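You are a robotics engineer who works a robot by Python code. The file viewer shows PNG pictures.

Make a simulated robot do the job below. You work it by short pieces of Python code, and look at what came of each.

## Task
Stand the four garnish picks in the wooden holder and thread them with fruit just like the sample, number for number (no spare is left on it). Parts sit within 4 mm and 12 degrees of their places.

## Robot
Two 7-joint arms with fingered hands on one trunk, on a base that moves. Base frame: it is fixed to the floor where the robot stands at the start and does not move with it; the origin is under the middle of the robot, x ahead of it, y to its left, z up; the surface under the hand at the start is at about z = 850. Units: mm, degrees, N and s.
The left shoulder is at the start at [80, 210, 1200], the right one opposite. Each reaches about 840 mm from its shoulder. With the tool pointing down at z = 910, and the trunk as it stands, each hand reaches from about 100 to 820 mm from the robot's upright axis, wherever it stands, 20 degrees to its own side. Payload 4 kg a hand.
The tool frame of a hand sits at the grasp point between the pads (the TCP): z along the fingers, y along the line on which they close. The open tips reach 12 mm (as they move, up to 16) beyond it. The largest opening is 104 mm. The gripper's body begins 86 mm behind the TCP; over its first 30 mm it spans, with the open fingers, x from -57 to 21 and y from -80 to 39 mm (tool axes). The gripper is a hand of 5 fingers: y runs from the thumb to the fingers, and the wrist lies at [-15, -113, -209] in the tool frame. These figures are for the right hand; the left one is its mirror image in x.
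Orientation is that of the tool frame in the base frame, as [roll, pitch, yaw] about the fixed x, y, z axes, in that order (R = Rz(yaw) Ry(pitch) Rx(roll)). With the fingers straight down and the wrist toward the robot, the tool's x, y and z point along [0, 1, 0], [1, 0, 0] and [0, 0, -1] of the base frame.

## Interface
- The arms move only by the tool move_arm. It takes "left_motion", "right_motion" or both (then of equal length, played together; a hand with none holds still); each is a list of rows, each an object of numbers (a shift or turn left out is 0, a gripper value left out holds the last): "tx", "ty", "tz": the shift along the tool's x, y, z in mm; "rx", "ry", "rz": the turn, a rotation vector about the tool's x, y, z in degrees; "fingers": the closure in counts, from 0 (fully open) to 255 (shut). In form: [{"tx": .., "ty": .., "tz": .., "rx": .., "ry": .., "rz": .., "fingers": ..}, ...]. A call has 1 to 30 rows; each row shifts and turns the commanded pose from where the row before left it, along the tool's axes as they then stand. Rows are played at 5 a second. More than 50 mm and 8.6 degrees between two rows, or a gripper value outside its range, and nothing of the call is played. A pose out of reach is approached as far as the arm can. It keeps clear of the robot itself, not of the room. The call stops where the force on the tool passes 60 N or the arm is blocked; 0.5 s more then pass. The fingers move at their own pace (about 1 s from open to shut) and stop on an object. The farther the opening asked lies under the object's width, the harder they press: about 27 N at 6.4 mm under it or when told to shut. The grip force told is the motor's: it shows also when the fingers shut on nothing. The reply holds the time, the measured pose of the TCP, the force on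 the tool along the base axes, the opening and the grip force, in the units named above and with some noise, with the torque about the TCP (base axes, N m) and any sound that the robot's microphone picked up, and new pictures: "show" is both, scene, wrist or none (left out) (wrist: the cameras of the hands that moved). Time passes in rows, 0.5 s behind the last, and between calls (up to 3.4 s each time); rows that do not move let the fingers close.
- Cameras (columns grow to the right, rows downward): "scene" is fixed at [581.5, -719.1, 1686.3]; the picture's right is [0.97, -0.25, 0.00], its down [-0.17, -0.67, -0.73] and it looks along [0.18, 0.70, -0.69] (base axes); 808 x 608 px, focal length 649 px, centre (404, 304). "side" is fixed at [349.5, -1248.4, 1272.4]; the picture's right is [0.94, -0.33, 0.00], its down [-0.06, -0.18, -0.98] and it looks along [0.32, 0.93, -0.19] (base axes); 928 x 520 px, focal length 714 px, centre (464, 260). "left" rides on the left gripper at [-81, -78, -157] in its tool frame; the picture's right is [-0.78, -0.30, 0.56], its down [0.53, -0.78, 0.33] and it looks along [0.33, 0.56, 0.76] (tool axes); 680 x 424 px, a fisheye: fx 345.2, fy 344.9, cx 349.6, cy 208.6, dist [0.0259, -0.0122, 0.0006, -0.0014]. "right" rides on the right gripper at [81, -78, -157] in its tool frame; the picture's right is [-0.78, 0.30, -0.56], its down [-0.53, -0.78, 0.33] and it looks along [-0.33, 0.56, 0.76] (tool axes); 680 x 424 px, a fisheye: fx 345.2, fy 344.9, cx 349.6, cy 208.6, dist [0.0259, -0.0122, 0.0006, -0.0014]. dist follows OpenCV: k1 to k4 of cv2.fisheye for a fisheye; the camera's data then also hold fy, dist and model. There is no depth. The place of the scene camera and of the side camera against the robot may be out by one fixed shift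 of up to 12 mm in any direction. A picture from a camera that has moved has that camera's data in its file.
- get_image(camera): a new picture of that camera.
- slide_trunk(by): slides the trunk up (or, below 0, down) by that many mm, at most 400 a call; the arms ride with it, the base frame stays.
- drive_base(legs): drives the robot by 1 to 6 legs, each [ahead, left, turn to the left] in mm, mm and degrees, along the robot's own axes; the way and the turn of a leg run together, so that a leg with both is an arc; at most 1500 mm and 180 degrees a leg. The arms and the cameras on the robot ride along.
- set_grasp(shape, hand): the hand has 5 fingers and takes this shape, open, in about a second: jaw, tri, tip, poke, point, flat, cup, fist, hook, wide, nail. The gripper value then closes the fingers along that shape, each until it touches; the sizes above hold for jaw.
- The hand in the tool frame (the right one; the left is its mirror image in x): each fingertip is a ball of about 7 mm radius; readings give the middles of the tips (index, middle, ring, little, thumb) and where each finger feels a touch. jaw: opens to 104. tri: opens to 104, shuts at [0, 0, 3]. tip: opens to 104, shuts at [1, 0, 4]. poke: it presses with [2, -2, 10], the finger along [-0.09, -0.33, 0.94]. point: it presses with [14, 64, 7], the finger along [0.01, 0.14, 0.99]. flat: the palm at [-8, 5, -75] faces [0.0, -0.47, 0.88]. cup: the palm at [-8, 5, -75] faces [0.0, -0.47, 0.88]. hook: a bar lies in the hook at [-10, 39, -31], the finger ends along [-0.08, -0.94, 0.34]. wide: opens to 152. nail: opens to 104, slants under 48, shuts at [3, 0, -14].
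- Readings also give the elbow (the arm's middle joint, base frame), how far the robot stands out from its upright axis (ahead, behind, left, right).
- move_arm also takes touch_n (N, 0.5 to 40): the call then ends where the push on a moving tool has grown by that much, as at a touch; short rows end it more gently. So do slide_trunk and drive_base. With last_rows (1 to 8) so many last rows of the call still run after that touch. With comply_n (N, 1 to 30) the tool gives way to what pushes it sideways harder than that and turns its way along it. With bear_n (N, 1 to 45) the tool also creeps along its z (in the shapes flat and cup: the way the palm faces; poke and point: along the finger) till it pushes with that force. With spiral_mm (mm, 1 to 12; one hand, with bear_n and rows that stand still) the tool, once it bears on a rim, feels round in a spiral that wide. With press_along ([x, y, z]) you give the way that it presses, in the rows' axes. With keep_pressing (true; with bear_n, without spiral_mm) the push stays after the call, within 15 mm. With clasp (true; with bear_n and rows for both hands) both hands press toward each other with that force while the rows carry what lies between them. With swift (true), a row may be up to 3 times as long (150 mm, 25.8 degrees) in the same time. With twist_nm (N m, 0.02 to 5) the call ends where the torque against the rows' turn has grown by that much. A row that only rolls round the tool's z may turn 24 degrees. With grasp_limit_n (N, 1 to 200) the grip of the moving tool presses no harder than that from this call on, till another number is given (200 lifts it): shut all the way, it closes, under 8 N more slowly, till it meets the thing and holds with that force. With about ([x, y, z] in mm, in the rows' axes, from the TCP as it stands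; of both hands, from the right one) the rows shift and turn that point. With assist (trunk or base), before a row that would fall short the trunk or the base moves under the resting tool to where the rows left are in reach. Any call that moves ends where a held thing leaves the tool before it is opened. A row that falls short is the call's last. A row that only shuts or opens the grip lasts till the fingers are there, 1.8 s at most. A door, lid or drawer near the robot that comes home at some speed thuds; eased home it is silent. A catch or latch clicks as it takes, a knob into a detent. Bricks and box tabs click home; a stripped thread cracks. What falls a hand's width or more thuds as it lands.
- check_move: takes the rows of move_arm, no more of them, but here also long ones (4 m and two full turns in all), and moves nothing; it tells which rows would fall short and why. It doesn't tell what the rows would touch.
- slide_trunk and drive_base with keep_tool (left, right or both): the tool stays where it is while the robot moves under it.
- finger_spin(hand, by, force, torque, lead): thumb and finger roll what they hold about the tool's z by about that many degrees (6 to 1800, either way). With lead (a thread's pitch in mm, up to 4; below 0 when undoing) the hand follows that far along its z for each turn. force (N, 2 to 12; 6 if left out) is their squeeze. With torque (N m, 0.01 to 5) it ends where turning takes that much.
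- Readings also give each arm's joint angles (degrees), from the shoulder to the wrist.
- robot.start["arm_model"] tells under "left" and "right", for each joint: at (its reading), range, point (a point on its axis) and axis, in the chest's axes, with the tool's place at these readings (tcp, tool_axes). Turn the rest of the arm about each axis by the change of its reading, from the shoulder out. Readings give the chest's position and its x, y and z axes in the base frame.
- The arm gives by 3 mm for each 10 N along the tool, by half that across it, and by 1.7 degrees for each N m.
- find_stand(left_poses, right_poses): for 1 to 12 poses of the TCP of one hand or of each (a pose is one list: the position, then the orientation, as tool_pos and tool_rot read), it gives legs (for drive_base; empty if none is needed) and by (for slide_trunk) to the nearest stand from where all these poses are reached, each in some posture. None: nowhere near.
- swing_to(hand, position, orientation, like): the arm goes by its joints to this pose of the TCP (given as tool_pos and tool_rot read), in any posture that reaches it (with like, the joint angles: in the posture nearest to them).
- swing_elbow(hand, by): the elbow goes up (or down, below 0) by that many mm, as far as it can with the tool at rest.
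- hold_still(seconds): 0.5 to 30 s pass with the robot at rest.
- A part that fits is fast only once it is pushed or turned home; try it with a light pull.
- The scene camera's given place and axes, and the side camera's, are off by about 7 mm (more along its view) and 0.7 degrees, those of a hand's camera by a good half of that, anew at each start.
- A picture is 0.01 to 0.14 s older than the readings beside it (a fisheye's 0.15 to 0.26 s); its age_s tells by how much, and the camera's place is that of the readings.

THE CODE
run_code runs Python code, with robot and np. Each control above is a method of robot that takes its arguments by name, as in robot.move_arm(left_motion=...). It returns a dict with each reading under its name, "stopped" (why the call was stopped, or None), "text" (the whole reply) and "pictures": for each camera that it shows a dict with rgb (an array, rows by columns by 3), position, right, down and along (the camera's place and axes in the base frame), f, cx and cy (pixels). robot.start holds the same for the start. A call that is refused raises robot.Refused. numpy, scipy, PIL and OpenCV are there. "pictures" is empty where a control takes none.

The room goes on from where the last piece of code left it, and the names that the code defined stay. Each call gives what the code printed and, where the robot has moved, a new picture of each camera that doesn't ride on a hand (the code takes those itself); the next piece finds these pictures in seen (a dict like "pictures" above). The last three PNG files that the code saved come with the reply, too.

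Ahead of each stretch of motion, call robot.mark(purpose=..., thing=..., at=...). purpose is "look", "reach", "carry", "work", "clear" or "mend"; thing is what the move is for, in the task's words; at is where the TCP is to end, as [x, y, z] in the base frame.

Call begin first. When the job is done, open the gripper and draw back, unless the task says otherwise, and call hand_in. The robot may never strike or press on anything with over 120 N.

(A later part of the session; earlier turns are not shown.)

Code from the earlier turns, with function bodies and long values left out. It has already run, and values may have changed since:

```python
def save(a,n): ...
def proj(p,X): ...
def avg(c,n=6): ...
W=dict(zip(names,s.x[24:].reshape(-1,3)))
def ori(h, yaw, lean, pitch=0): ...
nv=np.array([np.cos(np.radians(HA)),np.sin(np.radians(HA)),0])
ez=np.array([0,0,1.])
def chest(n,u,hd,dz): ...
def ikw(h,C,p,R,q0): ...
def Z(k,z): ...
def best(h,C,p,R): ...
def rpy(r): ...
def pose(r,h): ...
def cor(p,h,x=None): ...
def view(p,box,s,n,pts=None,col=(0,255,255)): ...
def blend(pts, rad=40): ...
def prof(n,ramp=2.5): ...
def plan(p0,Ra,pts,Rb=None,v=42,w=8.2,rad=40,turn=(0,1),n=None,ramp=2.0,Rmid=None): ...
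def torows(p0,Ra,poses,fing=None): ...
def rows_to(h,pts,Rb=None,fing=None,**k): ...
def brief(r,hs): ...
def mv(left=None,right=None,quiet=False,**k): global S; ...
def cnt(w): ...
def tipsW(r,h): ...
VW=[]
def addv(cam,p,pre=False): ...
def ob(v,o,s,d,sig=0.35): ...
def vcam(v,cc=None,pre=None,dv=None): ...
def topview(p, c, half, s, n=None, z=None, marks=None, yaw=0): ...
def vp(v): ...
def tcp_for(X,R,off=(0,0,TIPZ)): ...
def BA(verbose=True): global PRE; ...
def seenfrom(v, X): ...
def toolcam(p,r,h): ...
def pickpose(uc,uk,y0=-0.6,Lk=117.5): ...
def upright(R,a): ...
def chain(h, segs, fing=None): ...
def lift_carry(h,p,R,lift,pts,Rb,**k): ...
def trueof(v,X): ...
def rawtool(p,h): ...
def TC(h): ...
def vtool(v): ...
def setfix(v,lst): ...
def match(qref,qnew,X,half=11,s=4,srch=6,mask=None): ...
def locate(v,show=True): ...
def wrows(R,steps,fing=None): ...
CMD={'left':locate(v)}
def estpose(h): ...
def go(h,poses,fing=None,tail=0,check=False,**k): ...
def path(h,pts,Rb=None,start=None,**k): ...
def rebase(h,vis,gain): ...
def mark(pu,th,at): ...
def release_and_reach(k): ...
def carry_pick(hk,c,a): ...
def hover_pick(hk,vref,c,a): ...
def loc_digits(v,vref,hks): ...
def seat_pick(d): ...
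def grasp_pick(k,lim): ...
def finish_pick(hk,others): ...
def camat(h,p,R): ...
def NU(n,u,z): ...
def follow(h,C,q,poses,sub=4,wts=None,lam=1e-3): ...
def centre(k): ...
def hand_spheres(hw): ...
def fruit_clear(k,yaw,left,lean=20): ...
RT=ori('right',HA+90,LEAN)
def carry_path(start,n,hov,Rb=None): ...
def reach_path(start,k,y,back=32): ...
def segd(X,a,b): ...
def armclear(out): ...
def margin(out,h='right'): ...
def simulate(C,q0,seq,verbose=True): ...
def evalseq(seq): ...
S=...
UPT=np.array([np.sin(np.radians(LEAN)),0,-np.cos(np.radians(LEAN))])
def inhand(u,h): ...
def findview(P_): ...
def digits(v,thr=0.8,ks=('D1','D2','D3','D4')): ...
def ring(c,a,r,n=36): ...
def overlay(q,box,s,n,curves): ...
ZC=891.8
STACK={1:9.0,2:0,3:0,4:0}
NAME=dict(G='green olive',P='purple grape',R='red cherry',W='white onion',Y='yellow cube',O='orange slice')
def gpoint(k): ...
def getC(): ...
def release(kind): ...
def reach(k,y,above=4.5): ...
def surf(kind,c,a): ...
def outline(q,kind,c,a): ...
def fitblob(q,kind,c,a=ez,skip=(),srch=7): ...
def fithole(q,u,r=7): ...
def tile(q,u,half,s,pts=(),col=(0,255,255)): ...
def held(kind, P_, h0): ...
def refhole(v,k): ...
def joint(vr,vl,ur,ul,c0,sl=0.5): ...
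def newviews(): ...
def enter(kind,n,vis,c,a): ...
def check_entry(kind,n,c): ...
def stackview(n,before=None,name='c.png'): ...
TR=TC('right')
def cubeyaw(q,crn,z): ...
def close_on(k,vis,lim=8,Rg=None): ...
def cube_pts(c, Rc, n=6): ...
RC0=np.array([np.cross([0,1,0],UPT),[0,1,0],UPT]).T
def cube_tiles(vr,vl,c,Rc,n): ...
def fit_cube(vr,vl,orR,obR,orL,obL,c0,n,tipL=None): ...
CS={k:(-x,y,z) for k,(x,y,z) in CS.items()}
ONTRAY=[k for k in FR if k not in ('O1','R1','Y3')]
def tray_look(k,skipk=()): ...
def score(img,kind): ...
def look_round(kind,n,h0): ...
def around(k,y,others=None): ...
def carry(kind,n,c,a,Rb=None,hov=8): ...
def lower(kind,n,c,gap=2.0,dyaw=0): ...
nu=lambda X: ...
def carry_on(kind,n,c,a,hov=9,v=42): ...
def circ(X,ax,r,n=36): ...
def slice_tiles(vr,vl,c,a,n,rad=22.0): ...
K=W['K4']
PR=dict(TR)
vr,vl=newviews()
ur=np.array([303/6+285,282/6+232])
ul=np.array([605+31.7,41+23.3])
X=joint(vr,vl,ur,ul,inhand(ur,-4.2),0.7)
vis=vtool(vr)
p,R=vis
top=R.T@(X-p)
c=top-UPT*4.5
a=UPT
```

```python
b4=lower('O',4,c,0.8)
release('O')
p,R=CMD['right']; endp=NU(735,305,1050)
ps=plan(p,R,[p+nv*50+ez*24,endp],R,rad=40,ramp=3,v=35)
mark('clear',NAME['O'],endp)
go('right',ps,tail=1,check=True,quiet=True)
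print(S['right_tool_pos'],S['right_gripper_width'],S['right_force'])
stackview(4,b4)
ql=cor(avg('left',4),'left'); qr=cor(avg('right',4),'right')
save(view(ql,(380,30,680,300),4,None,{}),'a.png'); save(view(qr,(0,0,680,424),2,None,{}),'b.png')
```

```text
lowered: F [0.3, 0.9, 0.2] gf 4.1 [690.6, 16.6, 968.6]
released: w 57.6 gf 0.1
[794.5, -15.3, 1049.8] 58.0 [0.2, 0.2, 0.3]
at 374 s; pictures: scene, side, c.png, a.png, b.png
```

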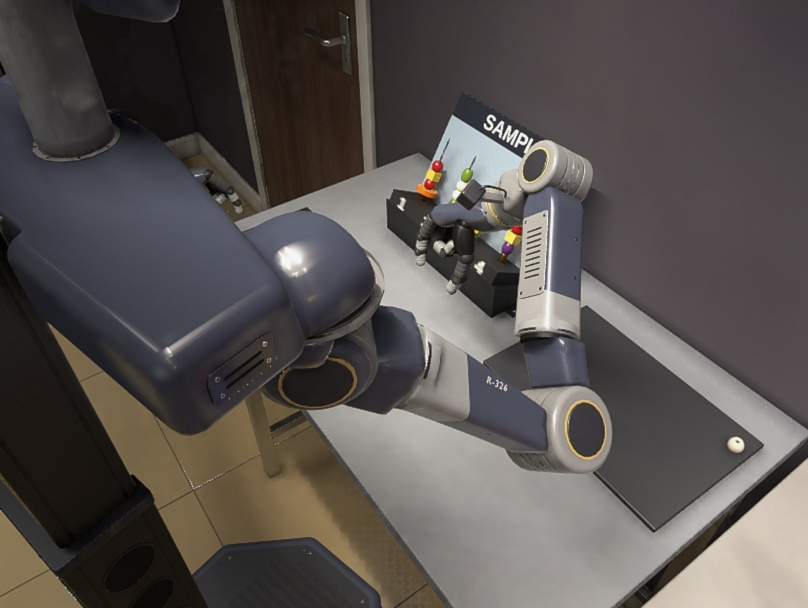

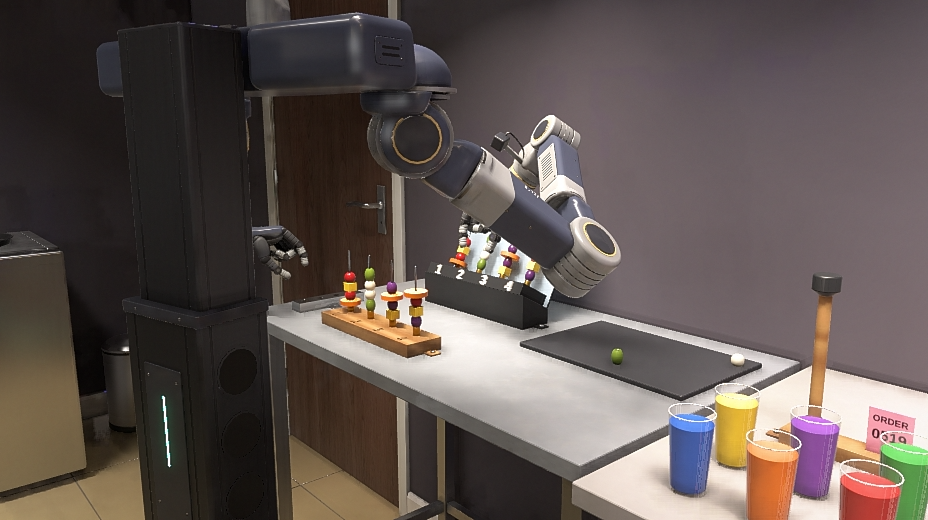

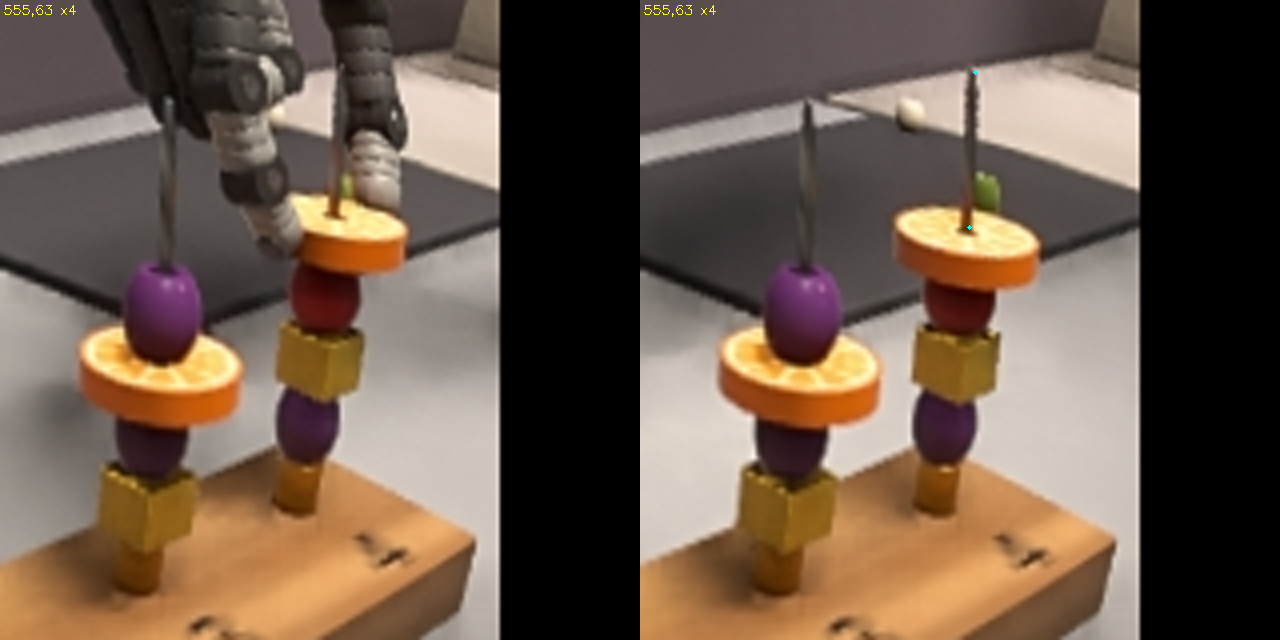

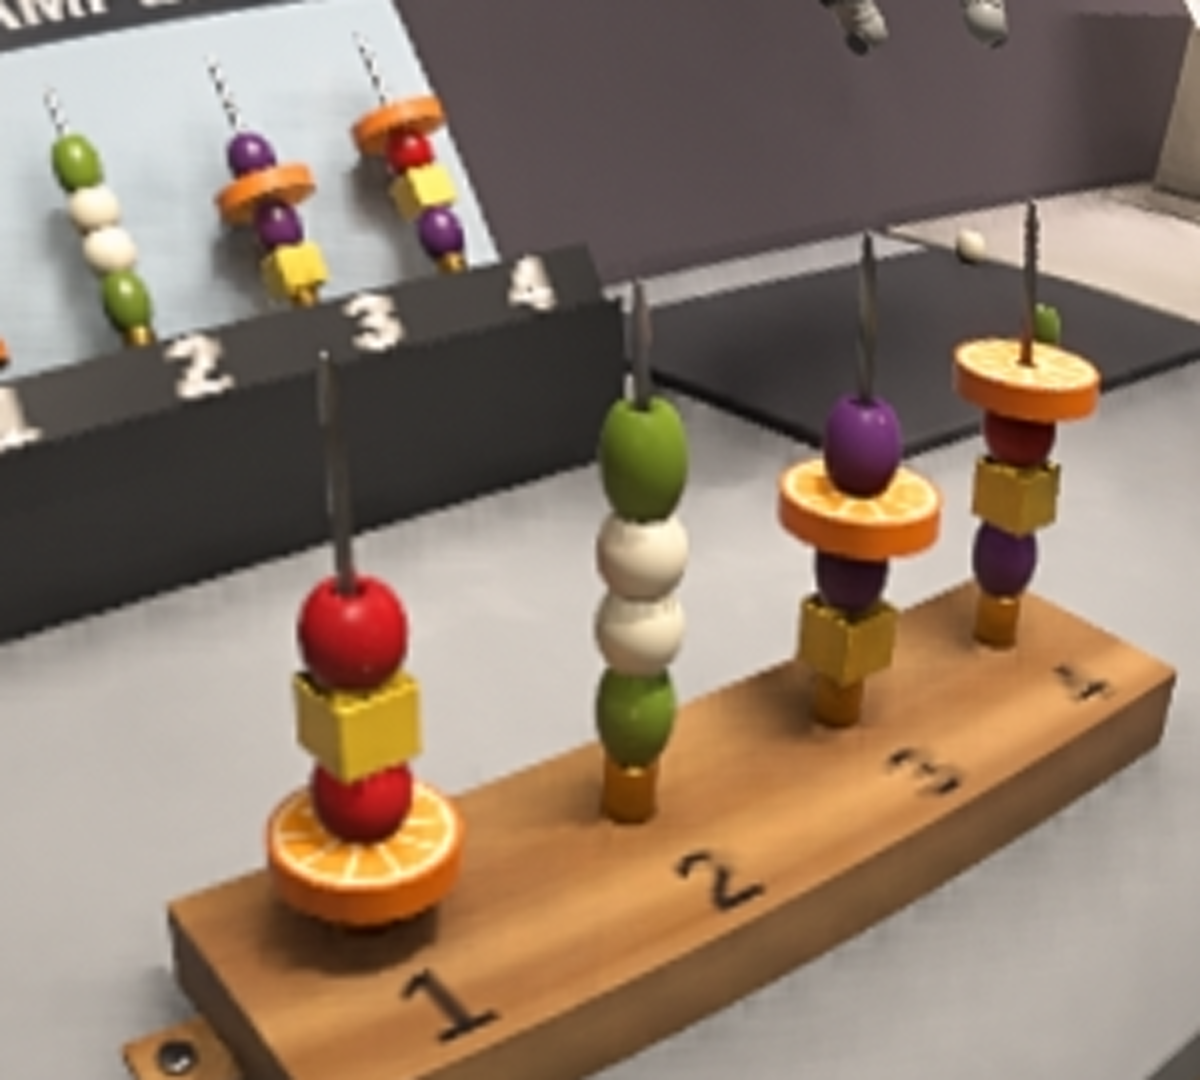

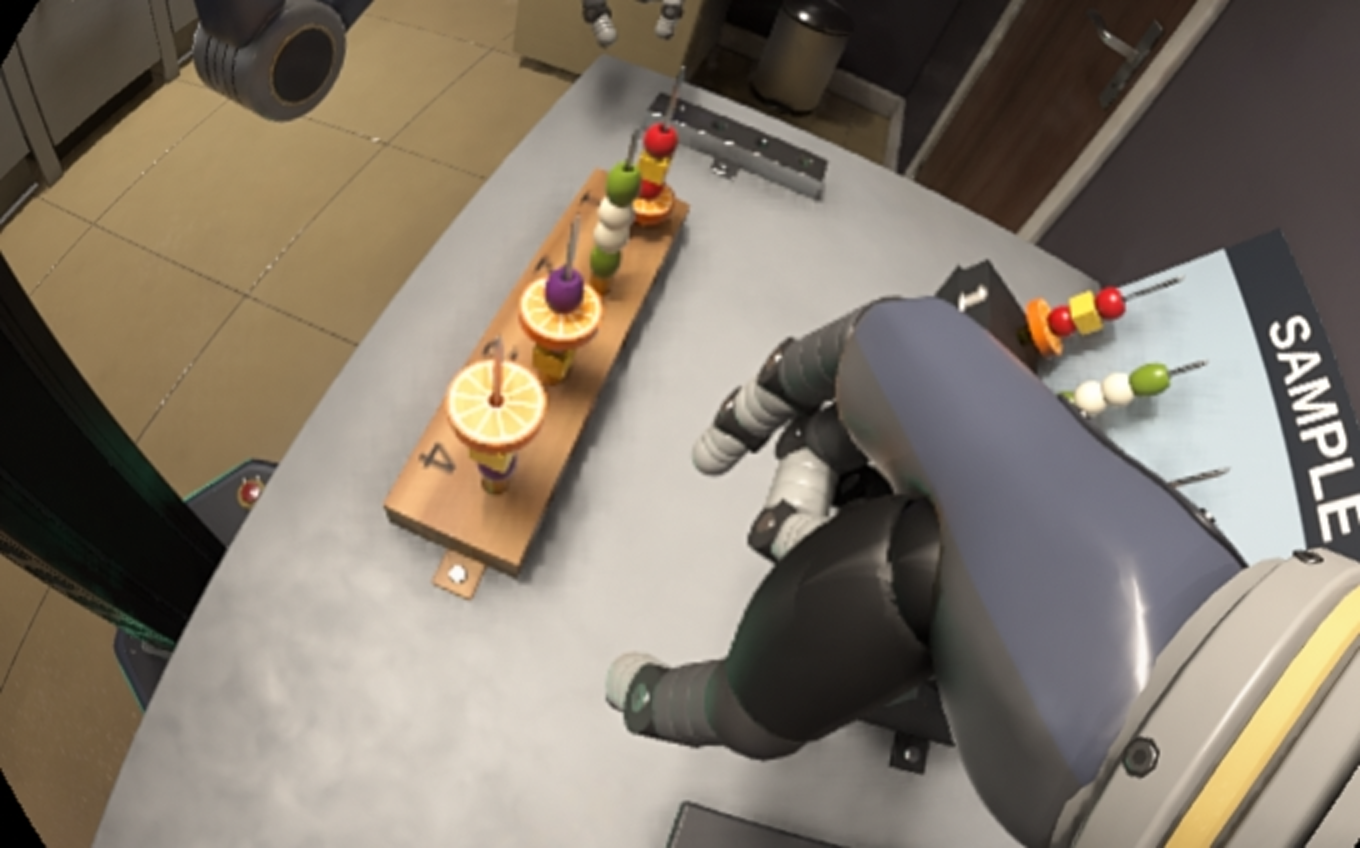

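```python
vl=addv('left',avg('left',6)); VW.pop(); print(digits(vl,0.7)); locate(vl,False); ql=vp(vl)
Rh=RT@RC0
def axis_at(n,z):
    f=(z-ZC)/(W['K%d'%n][2]-ZC); return np.r_[W['C%d'%n][:2]*(1-f)+W['K%d'%n][:2]*f,z]
cubes={1:ZC+30.5+8.3,3:ZC+8.3,4:ZC+24.6+8.3}; sl={1:ZC+4.5,3:ZC+41.5+4.5,4:ZC+62.7+4.5}
top=[];bot=[]
for n in (1,3,4):
    X=axis_at(n,cubes[n]); cs=np.array([X+Rh@(np.array(CS[k])*[9.9,9.9,8.3]) for k in 'ABDabd'])
    top.append(tile(ql,proj(ql,X),22,10,[proj(ql,cs)]))
    X=axis_at(n,sl[n]); bot.append(tile(ql,proj(ql,X),37,6,[proj(ql,circ(X+ez*4.5,ez,22.3,24))])[:440,:440])
    print(n,'pick lean',np.degrees(np.arctan2(np.hypot(*(W['K%d'%n]-W['C%d'%n])[:2]),115)).round(1))
save(np.vstack([np.hstack(top),np.hstack(bot)]),'a.png')
sd=avg('side',4); save(view(sd,(310,235,450,365),7,None,{}),'b.png')
```

```text
{'D1': 0.95, 'D2': 0.91, 'D3': 0.79, 'D4': 0.73}
1 pick lean 0.1
3 pick lean 0.3
4 pick lean 0.4
at 374 s; pictures: a.png, b.png
```

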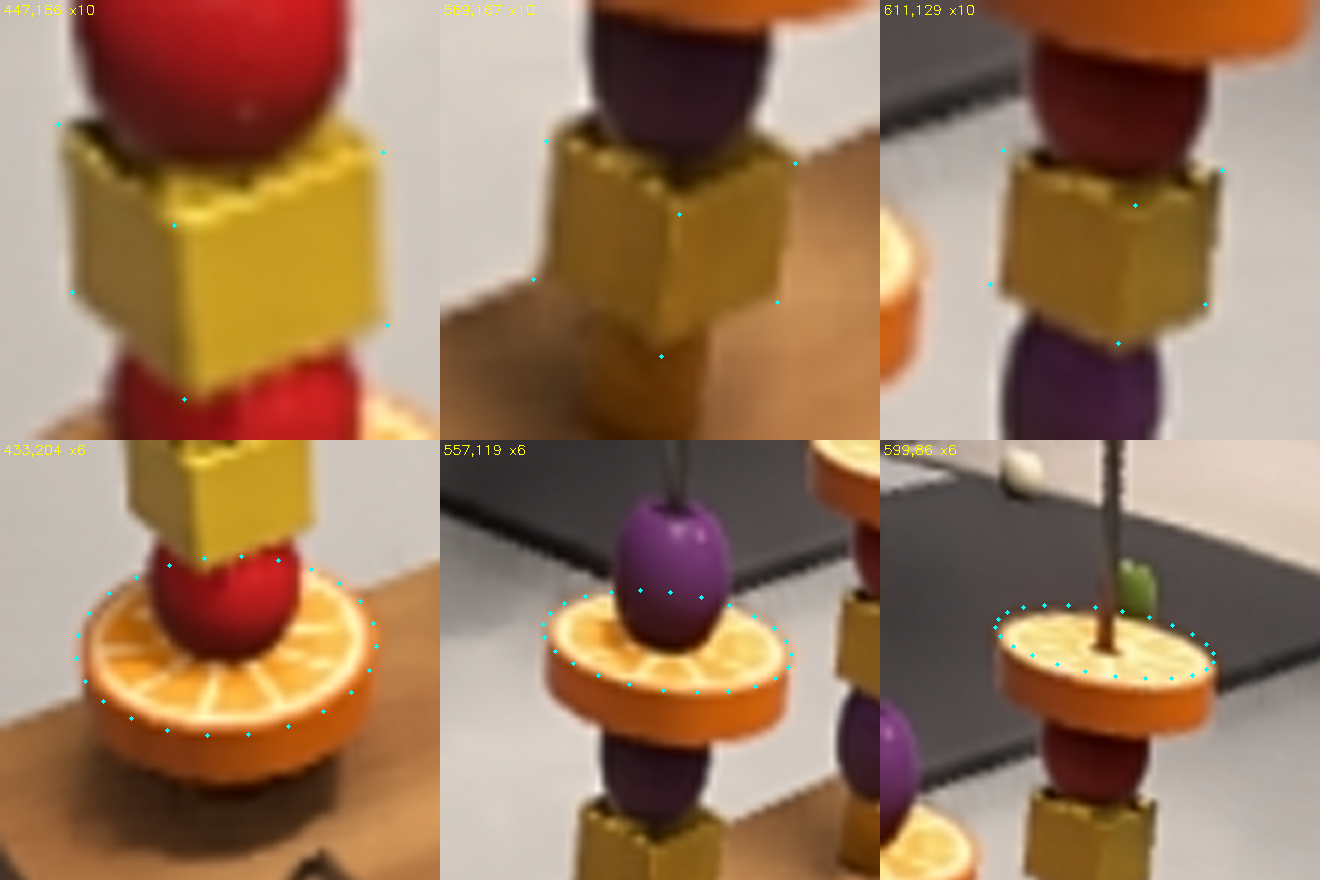

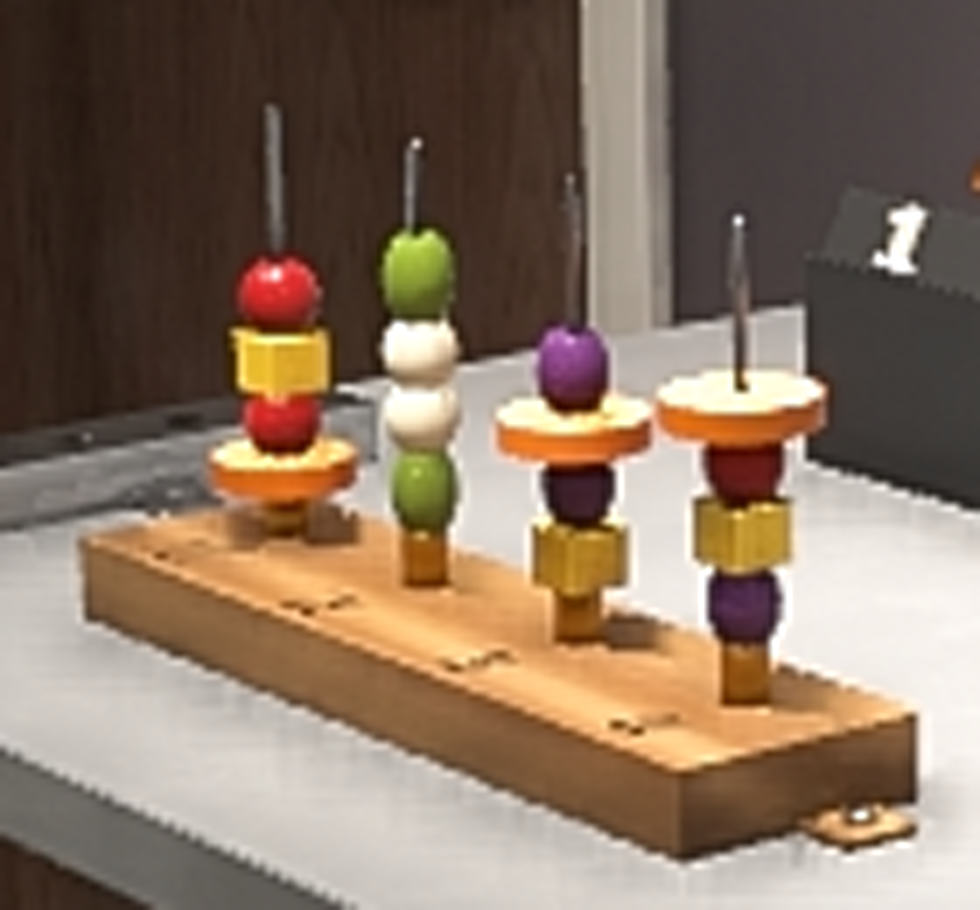

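Request:
hand_in()

```text
Handed in.
```

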